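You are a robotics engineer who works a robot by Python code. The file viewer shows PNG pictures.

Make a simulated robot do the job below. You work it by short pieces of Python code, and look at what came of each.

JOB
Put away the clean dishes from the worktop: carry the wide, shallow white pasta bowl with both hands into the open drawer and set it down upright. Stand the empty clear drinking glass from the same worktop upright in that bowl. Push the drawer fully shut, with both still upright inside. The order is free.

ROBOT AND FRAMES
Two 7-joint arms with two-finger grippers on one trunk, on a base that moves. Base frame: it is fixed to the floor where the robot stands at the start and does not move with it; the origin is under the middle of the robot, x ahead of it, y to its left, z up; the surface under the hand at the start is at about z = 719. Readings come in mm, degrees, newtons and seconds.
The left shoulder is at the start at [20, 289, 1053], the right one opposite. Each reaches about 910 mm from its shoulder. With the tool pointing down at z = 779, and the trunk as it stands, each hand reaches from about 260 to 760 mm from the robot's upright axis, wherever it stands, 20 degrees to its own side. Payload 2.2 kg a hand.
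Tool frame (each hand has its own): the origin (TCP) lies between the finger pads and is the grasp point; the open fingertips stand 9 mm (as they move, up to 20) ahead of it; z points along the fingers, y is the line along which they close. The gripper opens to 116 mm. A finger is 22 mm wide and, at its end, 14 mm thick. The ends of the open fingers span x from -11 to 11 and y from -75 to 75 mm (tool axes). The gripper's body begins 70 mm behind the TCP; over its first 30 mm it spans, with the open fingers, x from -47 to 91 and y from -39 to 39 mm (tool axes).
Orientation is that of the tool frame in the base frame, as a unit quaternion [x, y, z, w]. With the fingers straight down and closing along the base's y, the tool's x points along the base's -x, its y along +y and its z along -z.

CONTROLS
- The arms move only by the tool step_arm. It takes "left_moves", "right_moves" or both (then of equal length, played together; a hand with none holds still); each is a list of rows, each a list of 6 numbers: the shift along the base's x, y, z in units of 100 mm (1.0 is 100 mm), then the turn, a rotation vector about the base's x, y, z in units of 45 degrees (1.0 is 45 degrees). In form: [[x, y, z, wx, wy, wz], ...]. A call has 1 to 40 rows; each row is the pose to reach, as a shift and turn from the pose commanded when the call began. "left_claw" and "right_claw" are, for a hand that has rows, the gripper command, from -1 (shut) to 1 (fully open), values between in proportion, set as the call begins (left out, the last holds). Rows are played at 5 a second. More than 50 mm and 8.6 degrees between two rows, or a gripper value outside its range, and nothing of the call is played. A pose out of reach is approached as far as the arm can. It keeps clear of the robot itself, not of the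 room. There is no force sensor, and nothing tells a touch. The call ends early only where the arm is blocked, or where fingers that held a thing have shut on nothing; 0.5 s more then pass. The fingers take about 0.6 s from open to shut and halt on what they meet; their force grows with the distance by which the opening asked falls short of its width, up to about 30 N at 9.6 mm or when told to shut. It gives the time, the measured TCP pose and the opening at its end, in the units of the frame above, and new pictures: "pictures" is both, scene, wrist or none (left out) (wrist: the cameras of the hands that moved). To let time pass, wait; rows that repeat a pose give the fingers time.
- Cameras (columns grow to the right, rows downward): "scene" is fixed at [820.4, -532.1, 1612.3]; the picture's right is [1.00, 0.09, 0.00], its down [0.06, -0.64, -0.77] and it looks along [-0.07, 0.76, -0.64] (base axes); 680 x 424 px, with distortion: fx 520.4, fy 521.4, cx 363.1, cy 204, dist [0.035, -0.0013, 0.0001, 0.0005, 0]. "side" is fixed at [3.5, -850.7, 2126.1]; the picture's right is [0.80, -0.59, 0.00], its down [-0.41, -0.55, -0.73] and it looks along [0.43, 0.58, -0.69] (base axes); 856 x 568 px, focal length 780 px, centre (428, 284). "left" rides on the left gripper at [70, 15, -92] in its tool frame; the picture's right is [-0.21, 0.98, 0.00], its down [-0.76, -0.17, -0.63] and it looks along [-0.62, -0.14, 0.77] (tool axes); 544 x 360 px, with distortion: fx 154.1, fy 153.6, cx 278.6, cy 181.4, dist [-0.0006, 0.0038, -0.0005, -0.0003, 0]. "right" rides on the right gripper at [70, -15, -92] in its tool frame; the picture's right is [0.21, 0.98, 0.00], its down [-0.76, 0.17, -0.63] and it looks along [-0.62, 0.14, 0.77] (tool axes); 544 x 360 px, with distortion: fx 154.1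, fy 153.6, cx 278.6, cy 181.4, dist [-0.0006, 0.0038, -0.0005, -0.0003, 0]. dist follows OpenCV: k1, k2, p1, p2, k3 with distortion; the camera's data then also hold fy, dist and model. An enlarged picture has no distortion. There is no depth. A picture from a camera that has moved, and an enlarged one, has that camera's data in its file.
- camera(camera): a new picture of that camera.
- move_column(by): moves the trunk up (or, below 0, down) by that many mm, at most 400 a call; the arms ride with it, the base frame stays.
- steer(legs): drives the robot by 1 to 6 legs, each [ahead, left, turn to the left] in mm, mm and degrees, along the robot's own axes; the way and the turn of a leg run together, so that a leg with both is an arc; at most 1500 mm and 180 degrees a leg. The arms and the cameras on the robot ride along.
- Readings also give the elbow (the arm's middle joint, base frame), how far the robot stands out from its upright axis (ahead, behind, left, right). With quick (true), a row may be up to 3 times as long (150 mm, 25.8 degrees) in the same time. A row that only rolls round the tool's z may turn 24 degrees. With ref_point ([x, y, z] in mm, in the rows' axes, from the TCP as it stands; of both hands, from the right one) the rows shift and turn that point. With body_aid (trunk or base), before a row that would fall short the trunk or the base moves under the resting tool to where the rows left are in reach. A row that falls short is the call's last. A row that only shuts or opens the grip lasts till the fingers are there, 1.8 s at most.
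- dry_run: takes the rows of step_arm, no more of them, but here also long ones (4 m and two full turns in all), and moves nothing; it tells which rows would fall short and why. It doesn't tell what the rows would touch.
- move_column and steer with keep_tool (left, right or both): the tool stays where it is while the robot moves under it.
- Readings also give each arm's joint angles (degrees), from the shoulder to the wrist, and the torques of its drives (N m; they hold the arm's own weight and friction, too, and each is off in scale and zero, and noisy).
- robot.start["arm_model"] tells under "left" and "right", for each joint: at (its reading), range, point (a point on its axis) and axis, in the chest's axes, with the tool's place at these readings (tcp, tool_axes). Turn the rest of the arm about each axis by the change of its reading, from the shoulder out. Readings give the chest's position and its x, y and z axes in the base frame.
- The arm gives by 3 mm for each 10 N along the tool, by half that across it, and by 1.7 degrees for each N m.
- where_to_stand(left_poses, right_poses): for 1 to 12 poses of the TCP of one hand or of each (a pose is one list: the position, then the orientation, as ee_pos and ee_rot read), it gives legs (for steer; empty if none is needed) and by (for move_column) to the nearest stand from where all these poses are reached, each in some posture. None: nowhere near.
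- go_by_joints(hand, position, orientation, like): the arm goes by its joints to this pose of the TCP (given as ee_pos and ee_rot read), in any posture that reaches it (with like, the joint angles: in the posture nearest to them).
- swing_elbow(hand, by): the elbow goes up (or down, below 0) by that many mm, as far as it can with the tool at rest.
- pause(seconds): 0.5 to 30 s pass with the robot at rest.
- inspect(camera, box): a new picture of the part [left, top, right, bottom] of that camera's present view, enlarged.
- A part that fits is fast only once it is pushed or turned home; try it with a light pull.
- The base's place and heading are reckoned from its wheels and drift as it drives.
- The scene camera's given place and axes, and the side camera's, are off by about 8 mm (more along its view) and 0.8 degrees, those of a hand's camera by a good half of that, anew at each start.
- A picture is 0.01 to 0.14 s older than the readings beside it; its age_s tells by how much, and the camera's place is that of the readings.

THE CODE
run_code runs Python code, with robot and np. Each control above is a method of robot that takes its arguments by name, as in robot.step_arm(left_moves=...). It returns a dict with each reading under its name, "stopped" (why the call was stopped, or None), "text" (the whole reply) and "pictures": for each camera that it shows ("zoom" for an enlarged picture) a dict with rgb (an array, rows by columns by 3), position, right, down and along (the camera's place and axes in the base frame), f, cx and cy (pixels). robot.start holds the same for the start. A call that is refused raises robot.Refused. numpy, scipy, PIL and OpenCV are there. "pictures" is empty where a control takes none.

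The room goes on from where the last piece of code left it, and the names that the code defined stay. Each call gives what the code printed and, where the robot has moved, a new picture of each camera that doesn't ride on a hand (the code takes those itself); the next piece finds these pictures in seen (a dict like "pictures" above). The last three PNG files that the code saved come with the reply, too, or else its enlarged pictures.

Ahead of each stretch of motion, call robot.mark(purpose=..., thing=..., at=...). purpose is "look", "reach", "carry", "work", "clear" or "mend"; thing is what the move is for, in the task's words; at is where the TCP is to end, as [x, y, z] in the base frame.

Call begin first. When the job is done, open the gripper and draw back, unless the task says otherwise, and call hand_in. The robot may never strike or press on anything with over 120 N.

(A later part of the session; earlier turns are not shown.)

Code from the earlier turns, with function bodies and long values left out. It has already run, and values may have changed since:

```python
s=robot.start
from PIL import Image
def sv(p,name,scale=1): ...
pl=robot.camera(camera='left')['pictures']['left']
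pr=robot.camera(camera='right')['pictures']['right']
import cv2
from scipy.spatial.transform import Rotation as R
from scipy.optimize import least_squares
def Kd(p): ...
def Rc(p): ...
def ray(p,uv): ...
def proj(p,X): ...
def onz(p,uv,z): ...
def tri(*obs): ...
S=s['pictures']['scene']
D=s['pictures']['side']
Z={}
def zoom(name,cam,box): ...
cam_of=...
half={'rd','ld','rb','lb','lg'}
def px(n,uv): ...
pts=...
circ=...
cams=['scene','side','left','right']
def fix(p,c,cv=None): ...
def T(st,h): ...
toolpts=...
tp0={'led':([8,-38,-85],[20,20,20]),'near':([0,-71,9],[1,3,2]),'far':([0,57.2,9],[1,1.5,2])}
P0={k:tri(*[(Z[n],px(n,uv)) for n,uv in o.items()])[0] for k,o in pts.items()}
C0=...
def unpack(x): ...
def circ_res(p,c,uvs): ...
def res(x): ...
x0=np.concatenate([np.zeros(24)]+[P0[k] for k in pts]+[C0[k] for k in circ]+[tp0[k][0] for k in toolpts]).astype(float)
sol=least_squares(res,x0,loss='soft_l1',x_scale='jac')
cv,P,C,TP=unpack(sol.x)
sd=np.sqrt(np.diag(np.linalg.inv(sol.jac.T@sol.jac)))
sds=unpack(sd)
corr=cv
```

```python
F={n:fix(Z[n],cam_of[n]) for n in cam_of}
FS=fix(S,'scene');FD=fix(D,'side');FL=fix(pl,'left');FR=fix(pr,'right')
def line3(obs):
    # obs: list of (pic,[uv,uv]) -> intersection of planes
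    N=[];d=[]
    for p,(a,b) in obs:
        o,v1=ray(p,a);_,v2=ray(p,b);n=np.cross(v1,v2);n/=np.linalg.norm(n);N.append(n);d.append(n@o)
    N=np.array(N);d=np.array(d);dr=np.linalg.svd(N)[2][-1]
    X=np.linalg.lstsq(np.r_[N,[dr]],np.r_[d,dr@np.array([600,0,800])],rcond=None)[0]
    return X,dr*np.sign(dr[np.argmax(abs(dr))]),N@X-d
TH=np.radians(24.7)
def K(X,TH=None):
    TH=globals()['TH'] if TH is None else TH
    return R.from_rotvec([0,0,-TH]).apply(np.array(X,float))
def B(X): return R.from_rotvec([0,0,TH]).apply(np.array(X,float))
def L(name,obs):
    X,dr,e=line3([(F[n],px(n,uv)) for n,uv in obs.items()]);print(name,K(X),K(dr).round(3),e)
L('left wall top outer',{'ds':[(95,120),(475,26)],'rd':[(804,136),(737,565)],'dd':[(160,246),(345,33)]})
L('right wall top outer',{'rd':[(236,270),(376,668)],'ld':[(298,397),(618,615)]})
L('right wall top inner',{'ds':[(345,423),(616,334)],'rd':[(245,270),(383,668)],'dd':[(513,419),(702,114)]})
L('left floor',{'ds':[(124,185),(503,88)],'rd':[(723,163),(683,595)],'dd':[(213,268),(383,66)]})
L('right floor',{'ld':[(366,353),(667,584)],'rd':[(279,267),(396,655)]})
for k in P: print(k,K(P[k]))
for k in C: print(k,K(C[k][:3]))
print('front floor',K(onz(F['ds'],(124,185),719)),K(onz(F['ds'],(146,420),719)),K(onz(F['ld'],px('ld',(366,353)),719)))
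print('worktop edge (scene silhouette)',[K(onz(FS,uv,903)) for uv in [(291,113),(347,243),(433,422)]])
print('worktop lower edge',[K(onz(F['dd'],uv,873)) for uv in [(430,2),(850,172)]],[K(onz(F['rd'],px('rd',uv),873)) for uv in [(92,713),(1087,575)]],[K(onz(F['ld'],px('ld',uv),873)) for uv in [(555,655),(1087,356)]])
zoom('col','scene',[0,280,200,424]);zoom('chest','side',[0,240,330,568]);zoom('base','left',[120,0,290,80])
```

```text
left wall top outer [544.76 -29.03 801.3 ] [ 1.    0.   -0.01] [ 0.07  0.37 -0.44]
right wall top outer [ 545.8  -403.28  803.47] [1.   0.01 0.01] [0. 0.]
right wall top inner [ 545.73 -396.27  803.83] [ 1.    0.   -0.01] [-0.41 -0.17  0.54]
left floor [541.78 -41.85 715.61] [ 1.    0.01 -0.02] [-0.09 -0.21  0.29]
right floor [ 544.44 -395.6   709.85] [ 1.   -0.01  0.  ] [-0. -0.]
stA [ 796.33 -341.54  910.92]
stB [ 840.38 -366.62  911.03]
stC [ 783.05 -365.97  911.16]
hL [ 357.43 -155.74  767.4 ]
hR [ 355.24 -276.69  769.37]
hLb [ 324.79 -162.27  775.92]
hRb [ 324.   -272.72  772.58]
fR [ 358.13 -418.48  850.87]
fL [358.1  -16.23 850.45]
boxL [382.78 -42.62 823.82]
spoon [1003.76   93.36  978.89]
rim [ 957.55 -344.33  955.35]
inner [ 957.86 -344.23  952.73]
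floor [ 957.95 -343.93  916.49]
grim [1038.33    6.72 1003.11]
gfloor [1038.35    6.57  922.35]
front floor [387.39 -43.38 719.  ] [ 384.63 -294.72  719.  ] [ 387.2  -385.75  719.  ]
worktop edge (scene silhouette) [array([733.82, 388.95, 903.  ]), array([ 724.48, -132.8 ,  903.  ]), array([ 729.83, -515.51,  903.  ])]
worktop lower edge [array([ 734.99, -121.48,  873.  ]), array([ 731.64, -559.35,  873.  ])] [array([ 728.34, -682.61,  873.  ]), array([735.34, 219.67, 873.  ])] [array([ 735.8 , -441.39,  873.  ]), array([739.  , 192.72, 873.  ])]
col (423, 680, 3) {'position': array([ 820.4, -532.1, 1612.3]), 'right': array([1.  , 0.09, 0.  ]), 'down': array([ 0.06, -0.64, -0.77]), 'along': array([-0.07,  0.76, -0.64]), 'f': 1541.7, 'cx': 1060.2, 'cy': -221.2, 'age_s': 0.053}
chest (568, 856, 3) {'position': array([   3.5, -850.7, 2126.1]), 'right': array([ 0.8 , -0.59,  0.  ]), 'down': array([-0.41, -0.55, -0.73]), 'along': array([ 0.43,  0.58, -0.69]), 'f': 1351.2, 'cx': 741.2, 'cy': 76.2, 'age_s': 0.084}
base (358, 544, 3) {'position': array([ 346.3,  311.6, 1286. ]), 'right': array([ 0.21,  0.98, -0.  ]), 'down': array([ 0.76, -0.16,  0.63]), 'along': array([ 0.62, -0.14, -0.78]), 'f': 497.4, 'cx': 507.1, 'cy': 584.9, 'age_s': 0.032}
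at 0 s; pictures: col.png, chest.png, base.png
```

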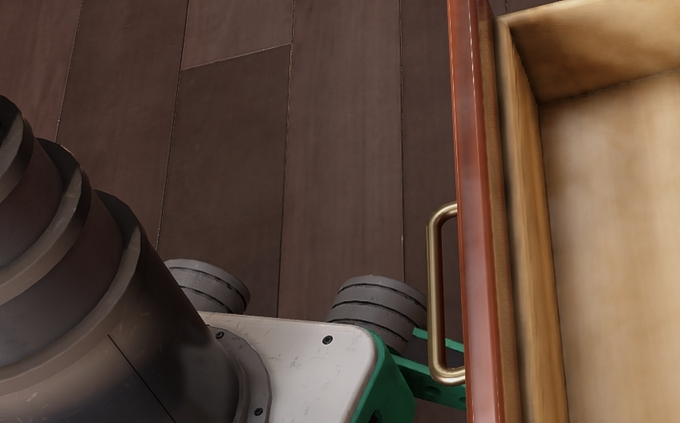

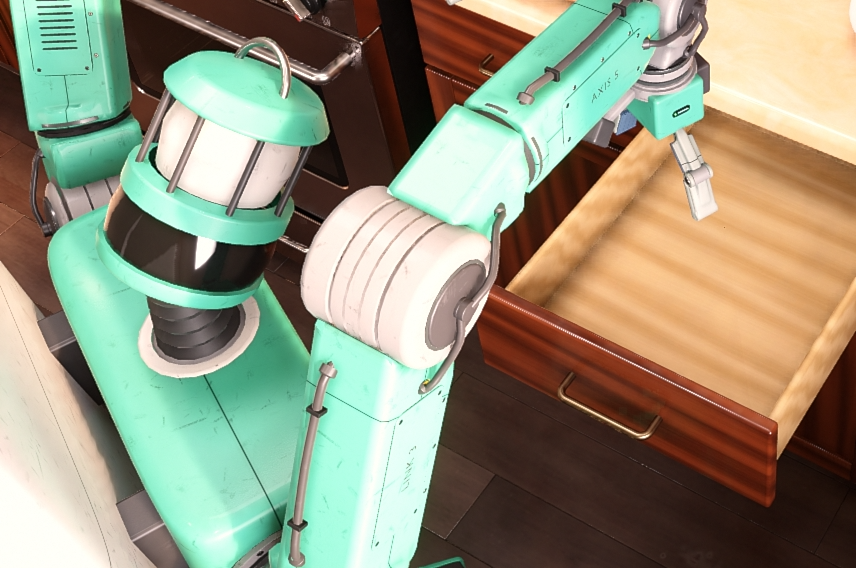

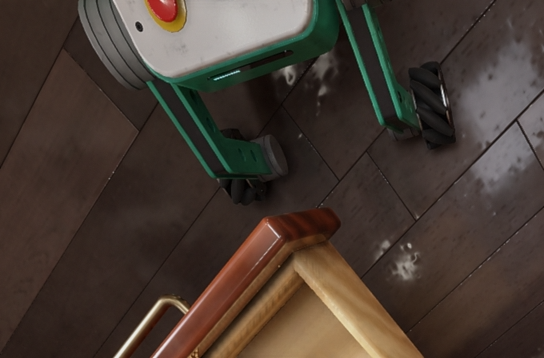

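```python
Fc=fix(Z['col'],'scene')
def axdist(p,uv):
    o,v=ray(p,uv);a=np.array([2,-2.]);t=(a-o[:2])@v[:2]/(v[:2]@v[:2]);X=o+t*v;return X,np.linalg.norm(X[:2]-a)
for uv in [(20,112),(80,170),(138,222),(190,300),(235,372),(268,390)]: print(uv,axdist(Fc,uv))
for uv in [(50,120),(77,190),(72,262),(35,320),(0,368)]: print('chest',uv,axdist(F['hs'],uv))
AM=s['arm_model']
def fk(h,q):
    m=AM[h];Rr=np.eye(3);t=np.zeros(3);ps=[]
    for i in range(7):
        a=np.array(m['axis'][i]);a=a/np.linalg.norm(a);p=np.array(m['point'][i])
        ps.append(Rr@p+t)
        Ri=cv2.Rodrigues(a*np.radians(q[i]-m['at'][i]))[0]
        t=Rr@(p-Ri@p)+t;Rr=Rr@Ri
    return Rr@np.array(m['tcp'])+t,Rr@np.array(m['tool_axes']).T,np.array(ps)
for h in ['left','right']:
    p=np.array(AM[h]['point']);print(np.linalg.norm(p[3]-p[1]),np.linalg.norm(p[5]-p[3]),np.linalg.norm(p[5]-AM[h]['tcp']))
    print(fk(h,np.zeros(7)))
    for e in (2,10,20,30,60,100,120,144):
        ps=fk(h,[0,0,0,e,0,0,0])[2];print(e,np.linalg.norm(ps[5]-ps[1]))
help(robot.where_to_stand)
```

```text
(20, 112) (array([ 39.71,  48.55, 767.51]), np.float64(63.062022049336534))
(80, 170) (array([ 45.56,  55.3 , 692.4 ]), np.float64(71.97741480161763))
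(138, 222) (array([ 52.95,  63.47, 616.29]), np.float64(82.95797398424482))
(190, 300) (array([ 52.28,  62.74, 509.1 ]), np.float64(81.97415127177713))
(235, 372) (array([ 50.41,  60.7 , 400.44]), np.float64(79.21505304103917))
(268, 390) (array([ 58.77,  69.66, 355.16]), np.float64(91.42360363457996))
chest (50, 120) (array([ 143.86,  140.52, 1063.53]), np.float64(201.08285978705857))
chest (77, 190) (array([ 138.87,  137.2 , 1004.65]), np.float64(195.21672700728672))
chest (72, 262) (array([118.64, 122.79, 947.92]), np.float64(170.8099091407487))
chest (35, 320) (array([ 88.73,  98.43, 910.96]), np.float64(132.70219330301583))
chest (0, 368) (array([ 63.88,  74.92, 883.27]), np.float64(98.72201577390163))
365.30202572665814 337.4301112823217 207.60329958842175
(array([  19.49,  288.22, -906.01]), array([[-1.,  0.,  0.],
       [ 0.,  1.,  0.],
       [-0.,  0., -1.]]), array([[  16.7 ,  214.  ,    1.4 ],
       [  16.7 ,  287.  ,    1.52],
       [  16.99,  287.1 , -107.65],
       [ -13.48,  287.45, -362.53],
       [  18.15,  287.64, -469.93],
       [  18.84,  287.97, -698.41],
       [  19.03,  288.03, -753.41]]))
2 700.9197238236673
10 702.7288972469865
20 700.1840293660046
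30 692.3188590249628
60 637.6036653517045
100 498.30846406341124
120 404.88785125918673
144 277.08857389879523
365.393226538205 337.4118847936451 207.6036849383941
(array([  19.48, -288.88, -906.83]), array([[-1., -0.,  0.],
       [-0.,  1.,  0.],
       [-0.,  0., -1.]]), array([[  16.7 , -217.3 ,    0.8 ],
       [  16.67, -290.2 ,    0.78],
       [  17.02, -290.06, -108.51],
       [ -13.54, -289.69, -363.37],
       [  18.09, -289.54, -470.73],
       [  18.8 , -289.14, -699.22],
       [  18.96, -289.04, -754.22]]))
2 700.9915720710752
10 702.8045680648098
20 700.2640181322598
30 692.4026244469441
60 637.6952781582116
100 498.40213283615833
120 404.97927030126084
144 277.17565285552513
Help on function call in module __main__:

call(**given)
at 0 s; pictures: none, as the robot has not moved
```

```python
RK=R.from_rotvec([0,0,TH])
def Rz(d): return R.from_rotvec([0,0,np.radians(d)])
def rimrot(h,al,ph,yaw=0):
    sg=1 if h=='left' else -1
    a=np.radians(al);f=np.radians(ph)
    er=np.array([0,sg,0.]);ez=np.array([0,0,1.]);eu=np.array([1.,0,0])
    y=sg*(np.sin(a)*er-np.cos(a)*ez);z0=-np.cos(a)*er-np.sin(a)*ez
    z=np.cos(f)*z0+np.sin(f)*eu
    return Rz(yaw)*R.from_matrix(np.c_[np.cross(y,z),y,z])
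def pitchrot(g,yaw=0):
    g=np.radians(g);z=np.array([np.cos(g),0,-np.sin(g)]);y=np.array([0,1.,0])
    return Rz(yaw)*R.from_matrix(np.c_[np.cross(y,z),y,z])
def rows_from(p0,R0,poses):
    return [list(map(float,np.r_[(p-p0)/100,np.degrees((Rr*R0.inv()).as_rotvec())/45])) for p,Rr in poses]
def virt(stand,poses):
    u,v,hd,up=stand
    return [(Rz(-hd).apply(np.array(p)-[u,v,up])+[2,-5,0],Rz(-hd)*Rr) for p,Rr in poses]
def bowlposes(h,al=65,ph=25,yaw0=-5):
    sg=1 if h=='left' else -1
    out=[]
    for c,yw in [((930,-344,1030),yaw0),((958,-344,955),yaw0),((940,-344,1000),yaw0),((560,-217,1000),0),((560,-217,757),0),((560,-217,960),0)]:
        out.append((np.array(c)+Rz(yw).apply([0,sg*98,0]),rimrot(h,al,ph,yw)))
    return out
for stand in [(195,-280,-5,150),(195,-280,-5,80),(195,-280,-5,0)]:
    kw={}
    for h in ['left','right']:
        kw[h+'_moves']=rows_from(*T(s,h),virt(stand,bowlposes(h)))
    r=robot.dry_run(**kw);print(stand,r['text'])
    gl=bowlposes('left')+[(np.array(p),pitchrot(45,yw)) for p,yw in [((950,7,1060),0),((1038,7,978),0),((1020,7,1030),0),((560,-217,1030),-30),((560,-217,785),-30)]]
    r=robot.dry_run(left_moves=rows_from(*T(s,'left'),virt(stand,gl)));print(r['text'])
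print(r)
```

```text
(195, -280, -5, 150) left hand would fall short: row 4, 5, 6 (row 4: joint 4 at its end (1 is at the shoulder); short by 38.0 mm and 1.0 degrees; the last pose is in reach with the trunk moved by 100.0 mm; with body_aid the robot looks for a place from which the rows are in reach)
left hand would fall short: row 4, 5, 6, 10, 11 (row 4: joint 4 at its end (1 is at the shoulder); short by 38.0 mm and 1.0 degrees; another posture of the arm reaches the last pose; with body_aid the robot looks for a place from which the rows are in reach)
(195, -280, -5, 80) left hand would fall short: row 4, 5, 6 (row 4: joint 4 at its end (1 is at the shoulder); short by 36.0 mm and 1.0 degrees; the last pose is in reach with the trunk moved by -150.0 mm; with body_aid the robot looks for a place from which the rows are in reach)
left hand would fall short: row 4, 5, 6, 7, 10, 11 (row 4: joint 4 at its end (1 is at the shoulder); short by 36.0 mm and 1.0 degrees; another posture of the arm reaches the last pose; with body_aid the robot looks for a place from which the rows are in reach)
(195, -280, -5, 0) left hand would fall short: row 4, 5, 6 (row 4: joint 1, 4 at its end (1 is at the shoulder); short by 11.0 mm and 0.0 degrees; the last pose is in reach with the trunk moved by -100.0 mm; with body_aid the robot looks for a place from which the rows are in reach)
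left hand would fall short: row 4, 5, 6, 11 (row 4: joint 1, 4 at its end (1 is at the shoulder); short by 11.0 mm and 0.0 degrees; the last pose is in reach with the trunk moved by 50.0 mm; with body_aid the robot looks for a place from which the rows are in reach)
{'stopped': None, 'text': 'left hand would fall short: row 4, 5, 6, 11 (row 4: joint 1, 4 at its end (1 is at the shoulder); short by 11.0 mm and 0.0 degrees; the last pose is in reach with the trunk moved by 50.0 mm; with body_aid the robot looks for a place from which the rows are in reach)', 'left hand would fall short': 'row 4, 5, 6, 11 (row 4: joint 1, 4 at its end (1 is at the shoulder); short by 11.0 mm and 0.0 degrees; the last pose is in reach with the trunk moved by 50.0 mm; with body_aid the robot looks for a place from which the rows are in reach)', 'pictures': {}}
at 0 s; pictures: scene, side
```

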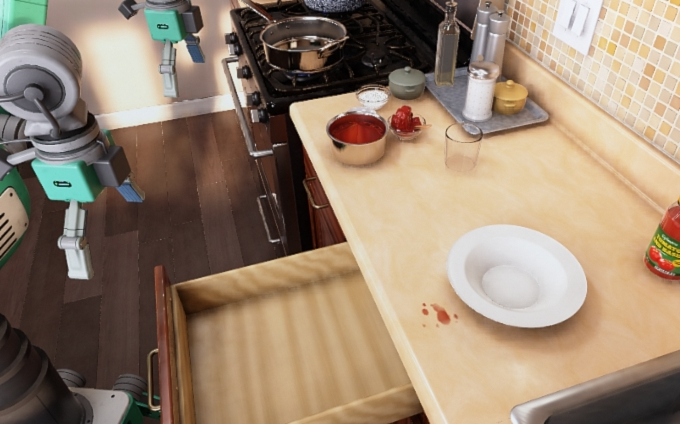

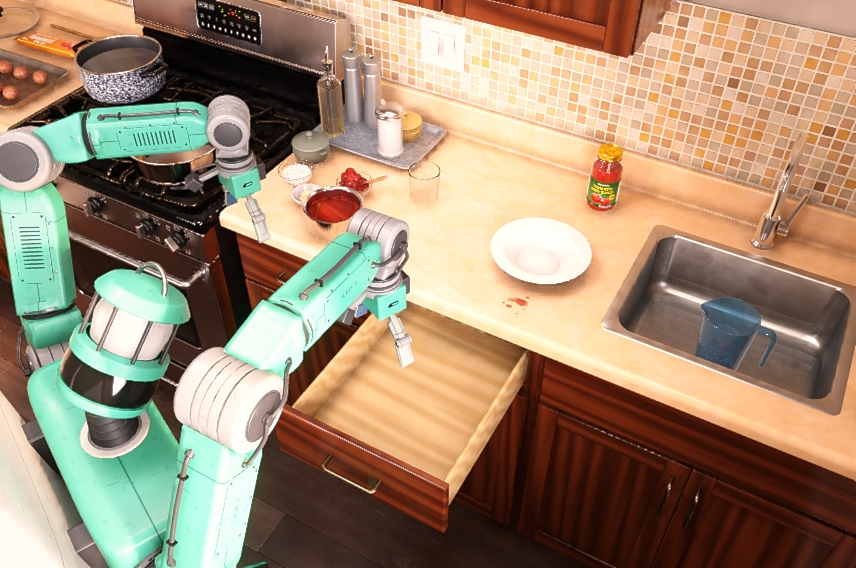

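```python
def bowlposes(h,al=65,ph=27,yaw0=-6):
    sg=1 if h=='left' else -1
    out=[]
    for c,yw in [((930,-344,1030),yaw0),((958,-344,955),yaw0),((940,-344,995),yaw0),((800,-320,1000),-5),((680,-295,1000),-4),((605,-275,985),-3),((585,-255,930),-2),((568,-225,860),0),((560,-217,757),0),((560,-217,850),0)]:
        out.append((np.array(c)+Rz(yw).apply([0,sg*98,0]),rimrot(h,al,ph,yw)))
    return out
for stand in [(190,-245,-6,200),(190,-245,-6,240),(175,-245,-6,200),(205,-245,-6,200),(190,-225,-6,200),(190,-265,-6,200)]:
    kw={}
    for h in ['left','right']:
        kw[h+'_moves']=rows_from(*T(s,h),virt(stand,bowlposes(h)))
    r=robot.dry_run(**kw);print(stand,r['text'])
    gl=bowlposes('left')+[(np.array(p),pitchrot(47,yw)) for p,yw in [((660,-110,980),0),((950,7,1060),0),((1038,7,978),0),((1020,7,1030),0),((800,-150,1030),-5),((650,-205,1010),-10),((580,-217,930),-10),((560,-217,785),-10)]]
    r=robot.dry_run(left_moves=rows_from(*T(s,'left'),virt(stand,gl)));print('   glass',r['text'])
zoom('nb','scene',[310,60,520,190])
print('pot',K(tri((FS,(357,128)),(FD,(333,205)))[0]))
print('tray corner',K(onz(F['gs'],(385,143),920)),K(onz(F['gd'],(290,192),920)))
print('jar',K(onz(FD,(601,203),911)))
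```

```text
(190, -245, -6, 200) every row is in reach
   glass every row is in reach
(190, -245, -6, 240) every row is in reach
   glass every row is in reach
(175, -245, -6, 200) every row is in reach
   glass every row is in reach
(205, -245, -6, 200) every row is in reach
   glass every row is in reach
(190, -225, -6, 200) every row is in reach
   glass every row is in reach
(190, -265, -6, 200) every row is in reach
   glass every row is in reach
nb (423, 680, 3) {'position': array([ 820.4, -532.1, 1612.3]), 'right': array([1.  , 0.09, 0.  ]), 'down': array([ 0.06, -0.64, -0.77]), 'along': array([-0.07,  0.76, -0.64]), 'f': 1689.7, 'cx': 172.3, 'cy': 466.9, 'age_s': 0.053}
pot [840.54 147.02 975.3 ]
tray corner [1124.95  109.28  920.  ] [1121.89  115.61  920.  ]
jar [1248.17 -390.97  911.  ]
at 0 s; pictures: scene, side, nb.png
```

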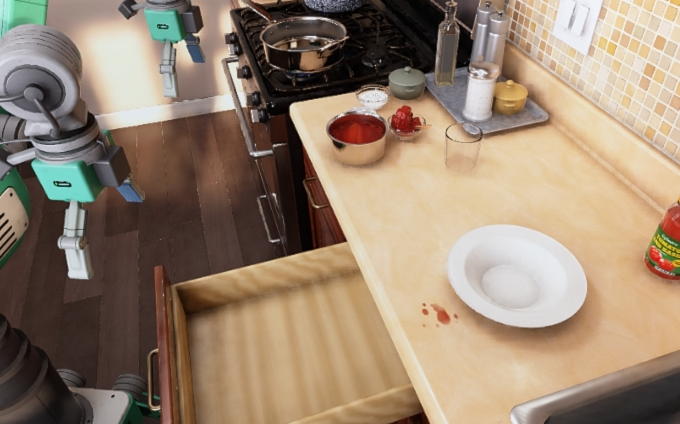

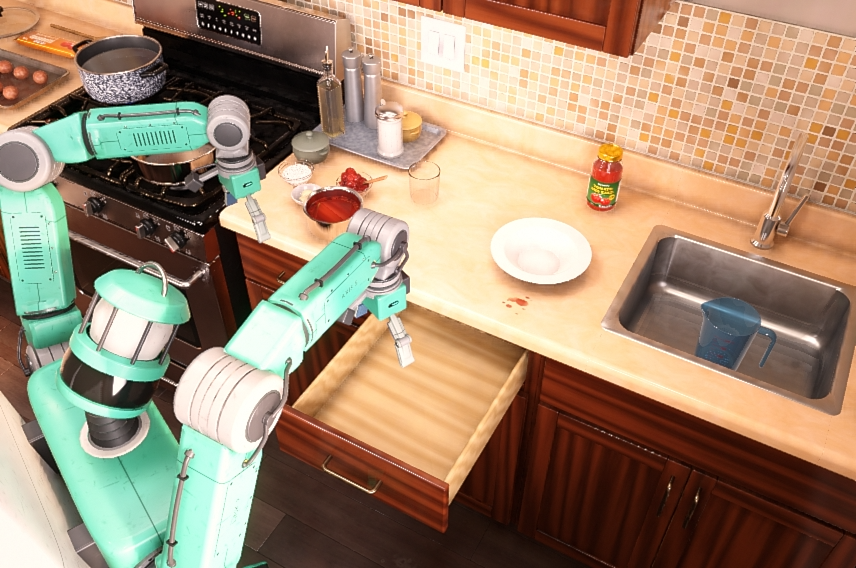

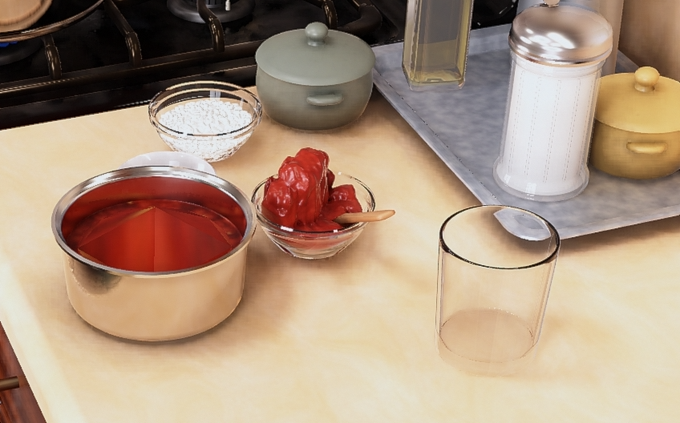

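```python
x,y,hd=s['robot x, y, heading']
tgt=B([187,-245,0]);turn=np.degrees(TH)-6-hd
d=Rz(-hd-turn/2).apply(tgt-[x,y,0])/np.sinc(np.radians(turn/2)/np.pi)
print(tgt,d,turn)
robot.mark(purpose='reach',thing='white pasta bowl',at=[float(a) for a in B([948,-441,955])])
r=robot.steer(legs=[[float(d[0]),float(d[1]),float(turn)]]);print(r['text'])
if r['stopped'] is None:
    r=robot.move_column(by=200,keep_tool='both');print(r['text'])
st=r
```

```text
[ 272.27 -144.44    0.  ] [ 245.31 -181.9     0.  ] 18.8
clock: 2.7
left_ee_pos: [563.2, 281.2, 1195.0]
left_ee_rot: [-0.167, 0.986, 0.0, -0.001]
left_gripper_width: 114.4
left_joint angles: [170.0, 25.1, 27.9, 93.0, -26.8, -89.7, 26.4]
left_joint torques: [12.28, -5.22, 4.85, -7.09, 0.07, 0.07, -0.03]
left_elbow: [225.8, 306.1, 1379.4]
right_ee_pos: [736.0, -75.8, 1182.6]
right_ee_rot: [-0.167, 0.986, -0.001, -0.001]
right_gripper_width: 114.6
right_joint angles: [162.6, -4.7, 25.3, 77.2, -3.4, -85.1, 25.8]
right_joint torques: [12.76, 6.93, 1.29, -9.23, -0.01, 0.12, 0.0]
right_elbow: [489.7, -317.2, 1392.0]
trunk travel left (down, up): [-196.0, 294.0]
robot x, y, heading: [267.3, -136.8, 19.1]
stands out: [515.0, 312.0, 512.0, 349.0]
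chest position: [269.0, -132.6, 1052.4]
chest axes: [[0.9445, 0.3284, -0.0031], [-0.3284, 0.9446, -0.0015], [0.0024, 0.0024, 1.0]]
clock: 6.1
left_ee_pos: [562.5, 280.2, 1194.1]
left_ee_rot: [-0.167, 0.986, 0.0, -0.002]
left_gripper_width: 114.4
left_joint angles: [161.5, 27.6, 20.6, 116.6, -37.3, -59.8, 34.3]
left_joint torques: [14.88, -4.67, 5.41, -5.99, 0.14, -0.01, -0.1]
left_elbow: [263.8, 337.9, 1552.3]
right_ee_pos: [737.0, -75.3, 1181.7]
right_ee_rot: [-0.166, 0.986, -0.002, -0.002]
right_gripper_width: 114.6
right_joint angles: [154.7, -7.3, 23.5, 100.0, -4.8, -54.1, 27.1]
right_joint torques: [14.22, 6.77, 1.64, -8.64, 0.0, -0.1, 0.01]
right_elbow: [530.4, -284.9, 1562.7]
trunk travel left (down, up): [-396.0, 94.0]
robot x, y, heading: [267.2, -136.6, 19.1]
stands out: [521.0, 312.0, 527.0, 351.0]
chest position: [269.1, -131.7, 1249.2]
chest axes: [[0.9445, 0.3284, -0.0036], [-0.3284, 0.9445, -0.0017], [0.0028, 0.0028, 1.0]]
at 6 s; pictures: scene, side
```

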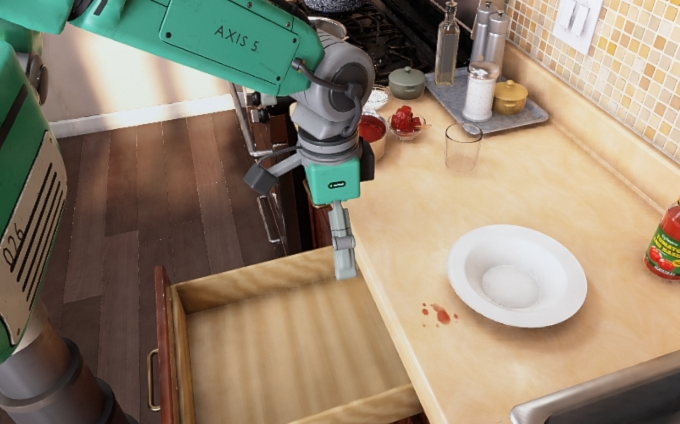

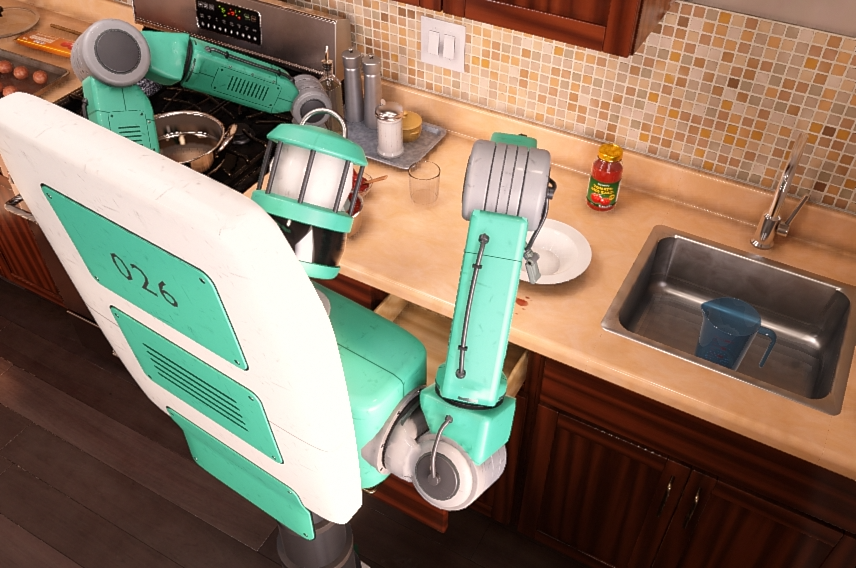

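```python
st1=st
print(K([*st['robot x, y, heading'][:2],0]))
def zm(name,cam,box,sc=2):
    z=robot.inspect(camera=cam,box=[int(b) for b in box])['pictures']['zoom'];Z[name]=z;sv(z,name+'.png',sc);cam_of[name]=cam
    if sc==2: half.add(name)
    return z
pl1=robot.camera(camera='left')['pictures']['left'];pr1=robot.camera(camera='right')['pictures']['right']
for h,p in (('left',pl1),('right',pr1)): print({k:proj(fix(p,h),P[k])[0] for k in P},proj(fix(p,h),C['rim'][:3]),proj(fix(p,h),C['grim'][:3]))
sv(pl1,'l.png',2);sv(pr1,'r.png',2);zm('hs1','scene',[230,130,450,290]);
t,Rr=T(st,'right')
for k in TP: print(k,proj(fix(Z['hs1'],'scene'),t+Rr.apply(TP[k]))*2+.5)
```

```text
[ 185.67 -235.76    0.  ]
{'stA': array([191.39, 189.75]), 'stB': array([193.63, 200.3 ]), 'stC': array([182.39, 188.66]), 'hL': array([155.17, -33.83]), 'hR': array([108.55,  -7.04]), 'hLb': array([133.48, -65.2 ]), 'hRb': array([ 91.23, -33.95]), 'fR': array([13.53, 13.76]), 'fL': array([ 195.82, -116.41]), 'boxL': array([199.96, -59.86]), 'spoon': array([339.12, 218.43])} [[214.07 228.7 ]] [[315.18 235.63]]
{'stA': array([284.91, 165.91]), 'stB': array([274.32, 177.41]), 'stC': array([276.76, 160.94]), 'hL': array([425.67, -78.14]), 'hR': array([359.97, -95.44]), 'hLb': array([ 444.9, -128.5]), 'hRb': array([ 374.54, -142.05]), 'fR': array([ 274.34, -178.1 ]), 'fL': array([ 582.49, -116.45]), 'boxL': array([508.51, -61.95]), 'spoon': array([400.09, 239.37])} [[276.99 215.04]] [[374.68 249.26]]
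led [[626.85 291.13]]
near [[712.16 782.06]]
far [[598.24 385.89]]
at 6 s; pictures: l.png, r.png, hs1.png
```

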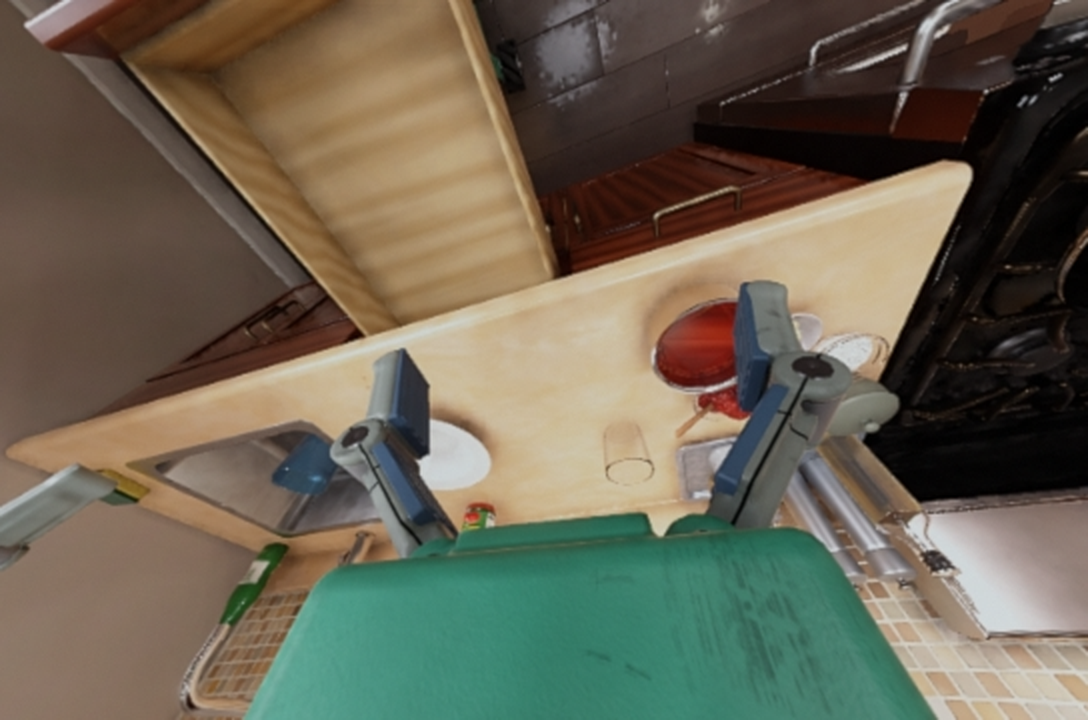

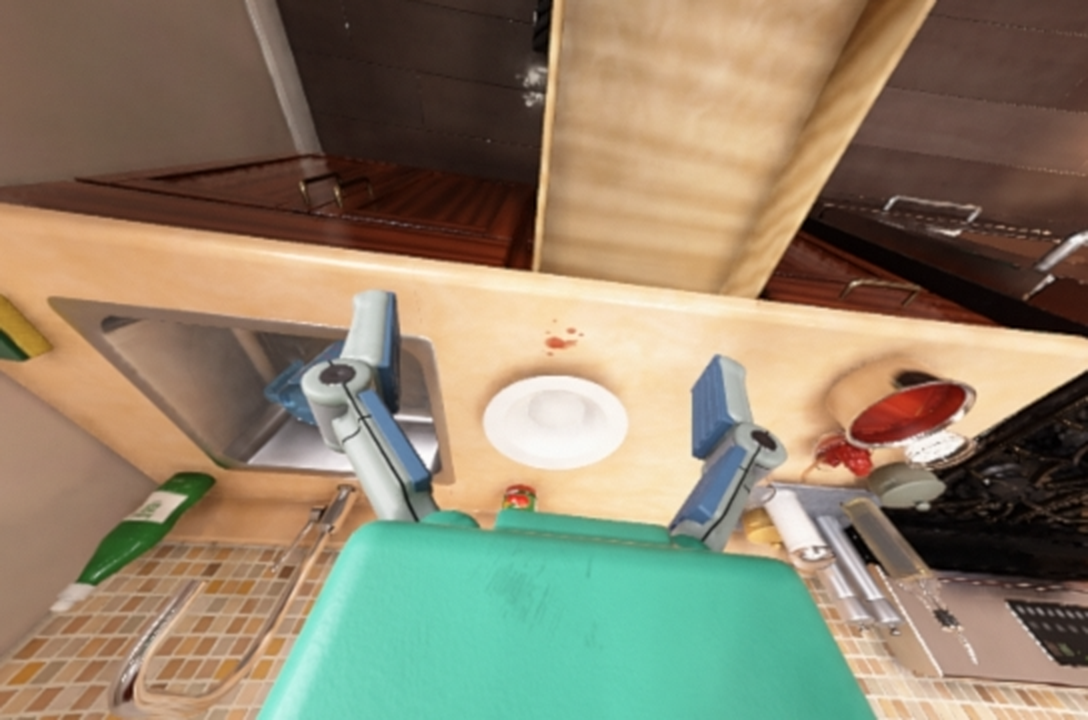

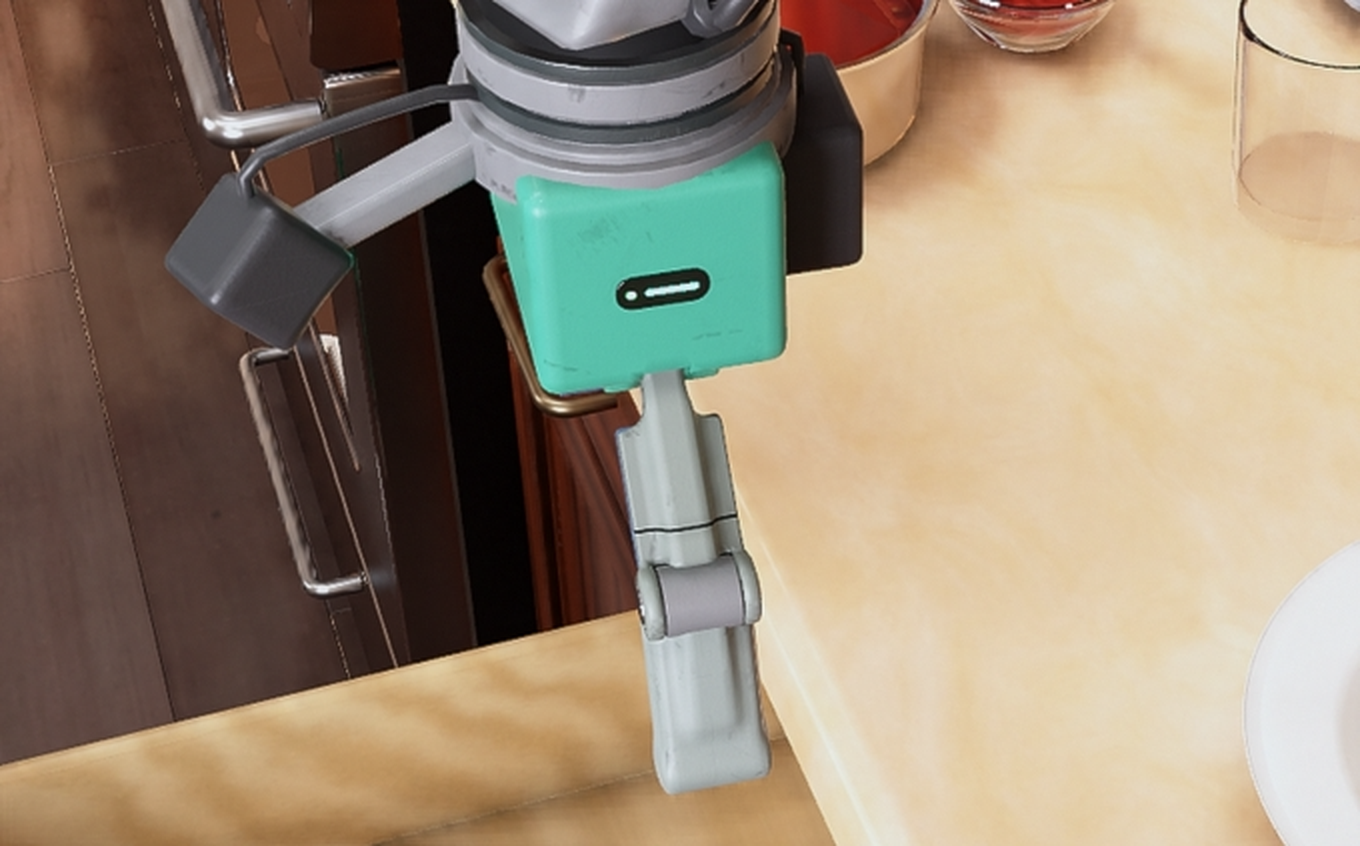

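```python
from scipy.interpolate import PchipInterpolator
def curve(way,n=None,vmax=46,wmax=8.0,acc=20):
    """way: list of (pos,Rot), first = start. Returns function on [0,1] by arc length and the needed number of rows"""
    Ps=np.array([w[0] for w in way],float);R0=way[0][1]
    W=np.array([np.degrees((w[1]*R0.inv()).as_rotvec()) for w in way])
    k=vmax/wmax
    seg=np.maximum(np.linalg.norm(np.diff(Ps,axis=0),axis=1),k*np.linalg.norm(np.diff(W,axis=0),axis=1))
    t=np.r_[0,np.cumsum(np.maximum(seg,1e-3))];f=PchipInterpolator(t,np.c_[Ps,W])
    tt=np.linspace(0,t[-1],600);Y=f(tt)
    sl=np.r_[0,np.cumsum(np.maximum(np.linalg.norm(np.diff(Y[:,:3],axis=0),axis=1),k*np.linalg.norm(np.diff(Y[:,3:],axis=0),axis=1))+1e-9)]
    def g(a):
        y=f(np.interp(a*sl[-1],sl,tt));return y[:3],R.from_rotvec(np.radians(y[3:]))*R0
    return g,sl[-1]
def profile(Lg,vmax=46,acc=16,dec=12):
    for n in range(1,200):
        i=np.arange(n);v=np.minimum(np.minimum((i+.6)*acc,(n-i-.5)*dec),vmax)
        if v.sum()>=Lg: return np.cumsum(v)/v.sum()
def KB(p,Rr): return (B(p),RK*Rr)
cmd={h:T(st,h) for h in('left','right')}
def go(left=None,right=None,lc=None,rc=None,vmax=46,acc=16,dec=12,dry=False,pics=None):
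    global st
    ways={h:w for h,w in(('left',left),('right',right)) if w is not None}
    cs={h:curve([cmd[h]]+[KB(*x) for x in w]) for h,w in ways.items()}
    a=profile(max(c[1] for c in cs.values()),vmax,acc,dec)
    return play({h:[c[0](x) for x in a] for h,c in cs.items()},lc,rc,dry,pics)
def play(poses,lc=None,rc=None,dry=False,pics=None):
    global st
    kw={h+'_moves':rows_from(*cmd[h],p) for h,p in poses.items()}
    d=robot.dry_run(**kw);print('rows',[len(v) for v in kw.values()],d['text'])
    if dry or 'every row' not in d['text']: return None
    if lc is not None: kw['left_claw']=lc
    if rc is not None: kw['right_claw']=rc
    if pics: kw['pictures']=pics
    st=robot.step_arm(**kw)
    for h,p in poses.items(): cmd[h]=p[-1] if st['stopped'] is None else T(st,h)
    show();return st
def show():
    print('t',st['clock'],'stopped',st['stopped'],'chest',st['chest position'])
    for h in('left','right'):
        t,Rr=T(st,h);print(h,'K',K(t),'err',K(t-cmd[h][0]),K(np.degrees((Rr*cmd[h][1].inv()).as_rotvec())),'w',st[h+'_gripper_width'],'\n   q',st[h+'_joint angles'],'tq',st[h+'_joint torques'],'elbow',K(st[h+'_elbow']))
def claw(w): return 2*w/116-1
def rimpose(h,c,yw,r=100,t=-3,dz=0):
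    sg=1 if h=='left' else -1
    return (np.array(c,float)+Rz(yw).apply([t,sg*r,dz]),rimrot(h,65,27,yw))
BC=np.array([957.7,-344.2,956.5]);YW=-6
pre={h:[rimpose(h,BC,YW,r=116,t=-22,dz=55)] for h in cmd}
robot.mark(purpose='reach',thing='white pasta bowl',at=[float(a) for a in B(rimpose('right',BC,YW)[0])])
r=go(pre['left'],pre['right'],claw(56),claw(56),pics='wrist')
if r: sv(r['pictures']['left'],'l.png',2);sv(r['pictures']['right'],'r.png',2)
```

```text
rows [13, 13] every row is in reach
t 9.8 stopped None chest [273.8, -132.4, 1251.1]
left K [ 946.38 -225.93 1012.6 ] err [-1.57  0.61  1.1 ] [ 0.24 -0.31  0.01] w 54.9 
   q [103.9, 5.0, 39.7, 53.7, -34.3, -27.5, 28.2] tq [28.6, -0.12, 5.59, -5.52, 0.2, 0.74, -0.01] elbow [ 590.05   28.88 1318.9 ]
right K [ 921.64 -458.47 1014.1 ] err [-2.05 -1.21  2.6 ] [-0.02 -0.19  0.05] w 54.1 
   q [109.5, 7.8, 26.1, 59.6, -6.4, -23.9, 6.7] tq [22.64, 0.97, 5.78, -8.55, 0.15, 0.73, -0.01] elbow [ 525.52 -594.6  1349.6 ]
at 10 s; pictures: scene, side, l.png, r.png
```

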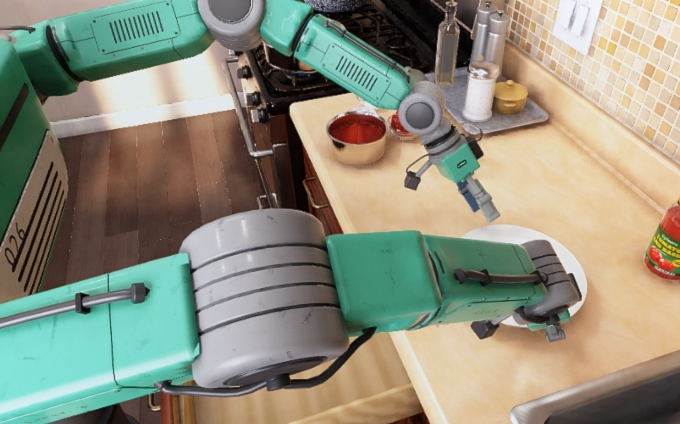

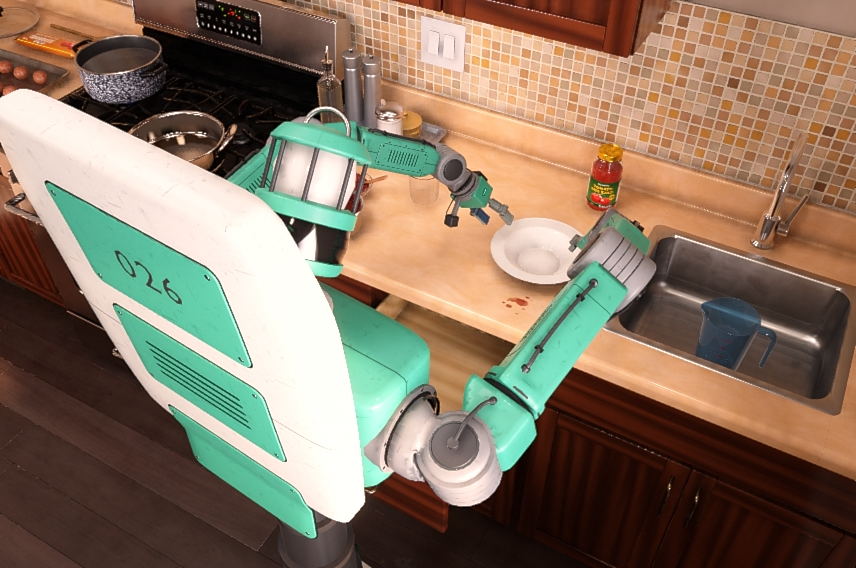

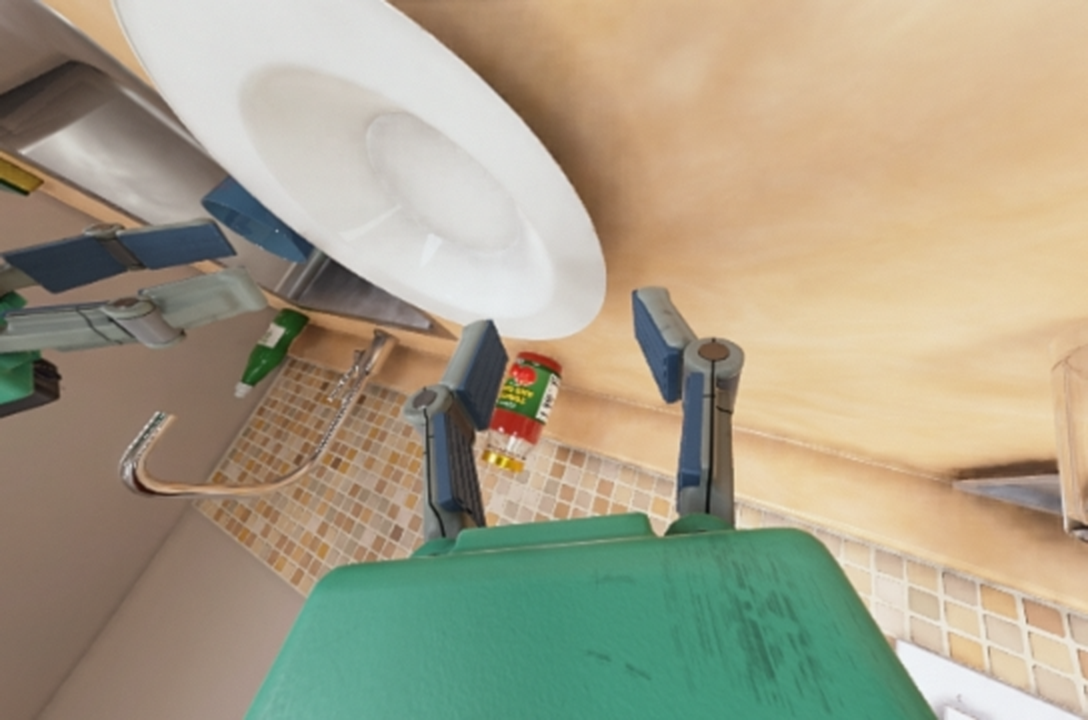

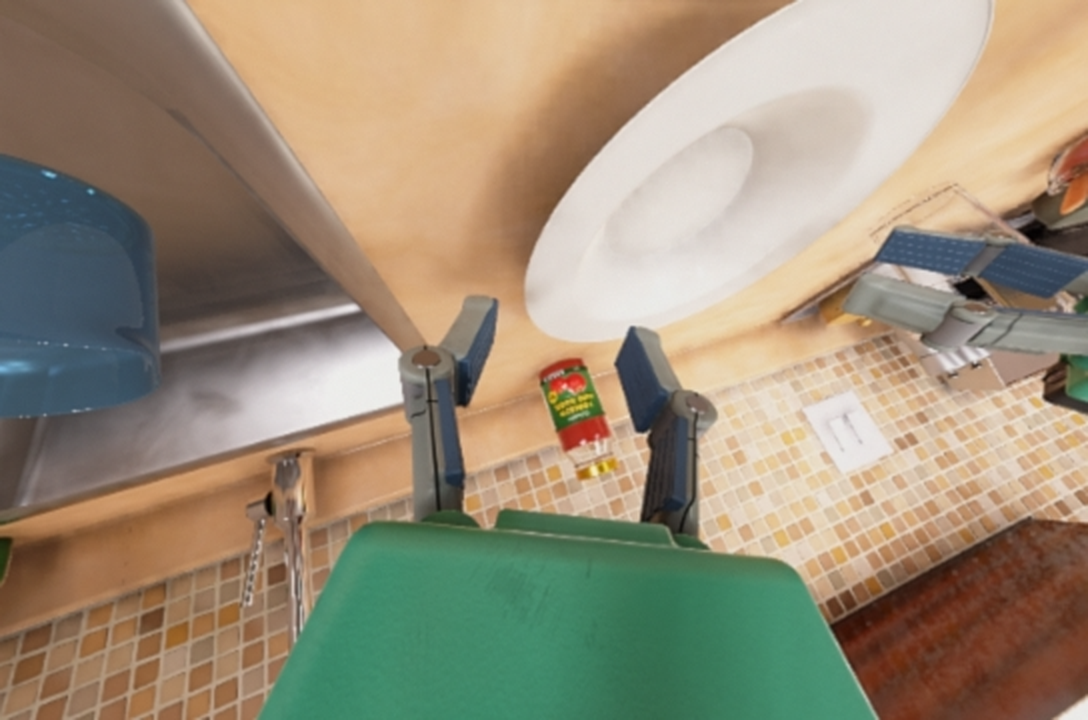

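```python
st2=st
Z['l2']=robot.camera(camera='left')['pictures']['left'];Z['r2']=robot.camera(camera='right')['pictures']['right']
cam_of['l2']='left';cam_of['r2']='right';half|={'l2','r2'}
def circ3(c,n=120):
    th=np.linspace(0,2*np.pi,n,endpoint=False);return np.c_[c[0]+c[3]*np.cos(th),c[1]+c[3]*np.sin(th),np.full_like(th,c[2])]
def overlay(p,Xs,name,sc=2):
    im=cv2.resize(np.asarray(p['rgb']).astype(np.uint8),None,fx=sc,fy=sc,interpolation=cv2.INTER_CUBIC)
    for X,col in zip(Xs,[(255,0,0),(0,0,255),(0,160,0),(255,0,255),(0,255,255),(255,255,0)]*3):
        X=np.array(X,float).reshape(-1,3);X=X[(X-p['position'])@p['along']>5]
        if len(X)==0: continue
        for u in (proj(p,X)+.5)*sc-.5:
            if abs(u).max()<5000: cv2.circle(im,(int(round(u[0])),int(round(u[1]))),1,col,-1)
    Image.fromarray(im).save(name)
from scipy.ndimage import map_coordinates,gaussian_filter
def rim_edges(p,c,rng=7,thr=6):
    im=np.asarray(p['rgb']).astype(float);ch=gaussian_filter((im[...,0]-im[...,2])/(im.sum(2)+10)*500,0.6)
    X=circ3(c,180);U=proj(p,X);U2=proj(p,circ3([c[0],c[1],c[2],c[3]+1],180));out=[]
    for i,u in enumerate(U):
        if (X[i]-p['position'])@p['along']<10 or not(8<u[0]<im.shape[1]-8 and 8<u[1]<im.shape[0]-8): continue
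        t=U[(i+1)%180]-U[i-1];n=np.array([t[1],-t[0]]);n/=np.linalg.norm(n);n*=np.sign(n@(U2[i]-u))
        ss=np.arange(-rng,rng,.25);v=map_coordinates(ch,[u[1]+ss*n[1],u[0]+ss*n[0]],order=3);g=np.gradient(v,ss)
        j=np.argmax(g)
        if g[j]>thr and 2<j<len(ss)-3: out.append(u+ss[j]*n)
    return np.array(out)
E={n:rim_edges(fix(Z[n],cam_of[n]),C['rim']) for n in('l2','r2')}
for use in (1,0):
    G={n:fix(Z[n],cam_of[n],corr[cam_of[n]]*use) for n in E}
    so=least_squares(lambda c:np.concatenate([circ_res(G[n],c,E[n]) for n in E]),C['rim'],loss='soft_l1',f_scale=.5);print(use,K(so.x[:3]),so.x[3],np.median(abs(so.fun)))
    for n in E:
        so=least_squares(lambda c:circ_res(G[n],[*c,115],E[n]),C['rim'][:3],loss='soft_l1',f_scale=.5);print('  ',n,len(E[n]),K(so.x),np.median(abs(so.fun)))
for n in E:
    h=cam_of[n];t,Rr=T(st,h);w=st[h+'_gripper_width']/2
    tips=t+Rr.apply([[a,b*w,z] for a in(-11,11) for b in(-1,1) for z in(18.5,-14)])
    overlay(fix(Z[n],h),[circ3(C['rim']),circ3(C['inner']),circ3(C['floor']),tips,circ3(C['grim'])],n+'.png')
```

```text
1 [ 955.74 -344.23  957.83] 114.05043315809462 0.5188863929723746
   l2 96 [ 955.18 -344.18  959.76] 0.14351860308541275
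   r2 143 [ 956.77 -342.14  956.24] 0.14136659906275573
0 [ 957.87 -340.5   958.14] 115.72784286765591 0.5888691335847455
   l2 96 [ 953.78 -340.12  958.03] 0.16864365473858964
   r2 143 [ 958.77 -341.8   958.94] 0.28880952445938163
at 10 s; pictures: l2.png, r2.png
```

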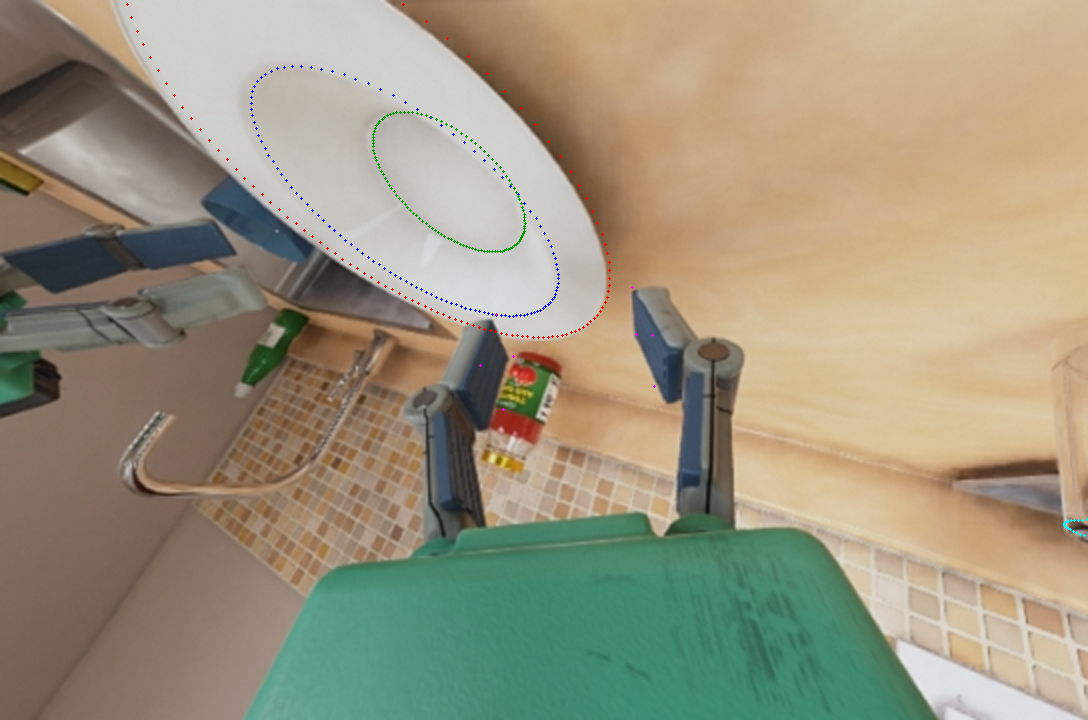

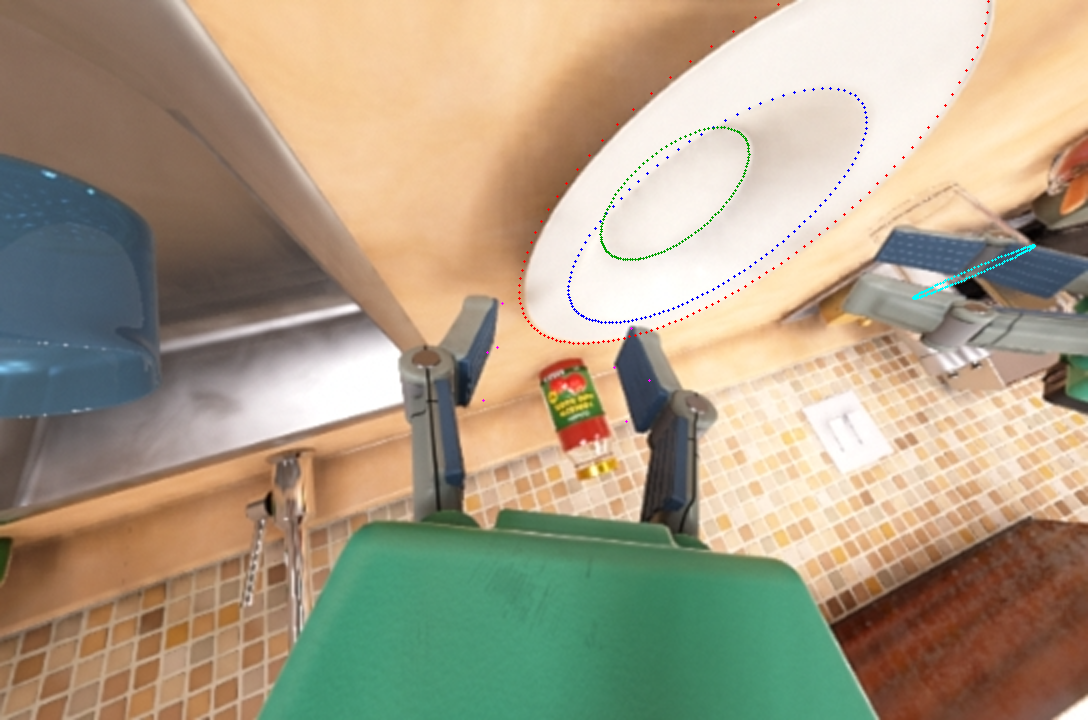

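```python
cmd={h:T(st,h) for h in cmd}
BC=np.array([956.2,-343,958.]);
r=go([rimpose('left',BC,YW)],[rimpose('right',BC,YW)],vmax=22,acc=12,dec=8,pics='wrist')
if r: sv(r['pictures']['left'],'l.png',2);sv(r['pictures']['right'],'r.png',2)
zm('z','side',[440,180,640,310],1);
```

```text
rows [5, 5] every row is in reach
t 12.0 stopped None chest [274.1, -132.2, 1251.1]
left K [ 964.8  -244.75  960.5 ] err [ 1.13 -1.52  2.5 ] [-0.28  0.08  0.04] w 54.9 
   q [93.1, 0.0, 42.7, 37.9, -32.5, -30.9, 22.0] tq [28.28, -0.78, 4.99, -5.38, 0.31, 0.7, -0.08] elbow [ 592.42   -2.59 1249.4 ]
right K [ 943.59 -442.59  956.6 ] err [ 0.82 -0.45 -1.4 ] [-0.02 -0.19  0.05] w 54.1 
   q [98.9, 3.7, 27.4, 46.0, -6.0, -26.2, 5.1] tq [23.83, 1.16, 4.72, -8.16, 0.18, 0.81, 0.05] elbow [ 539.37 -569.27 1283.7 ]
at 12 s; pictures: scene, side, l.png, r.png, z.png
```

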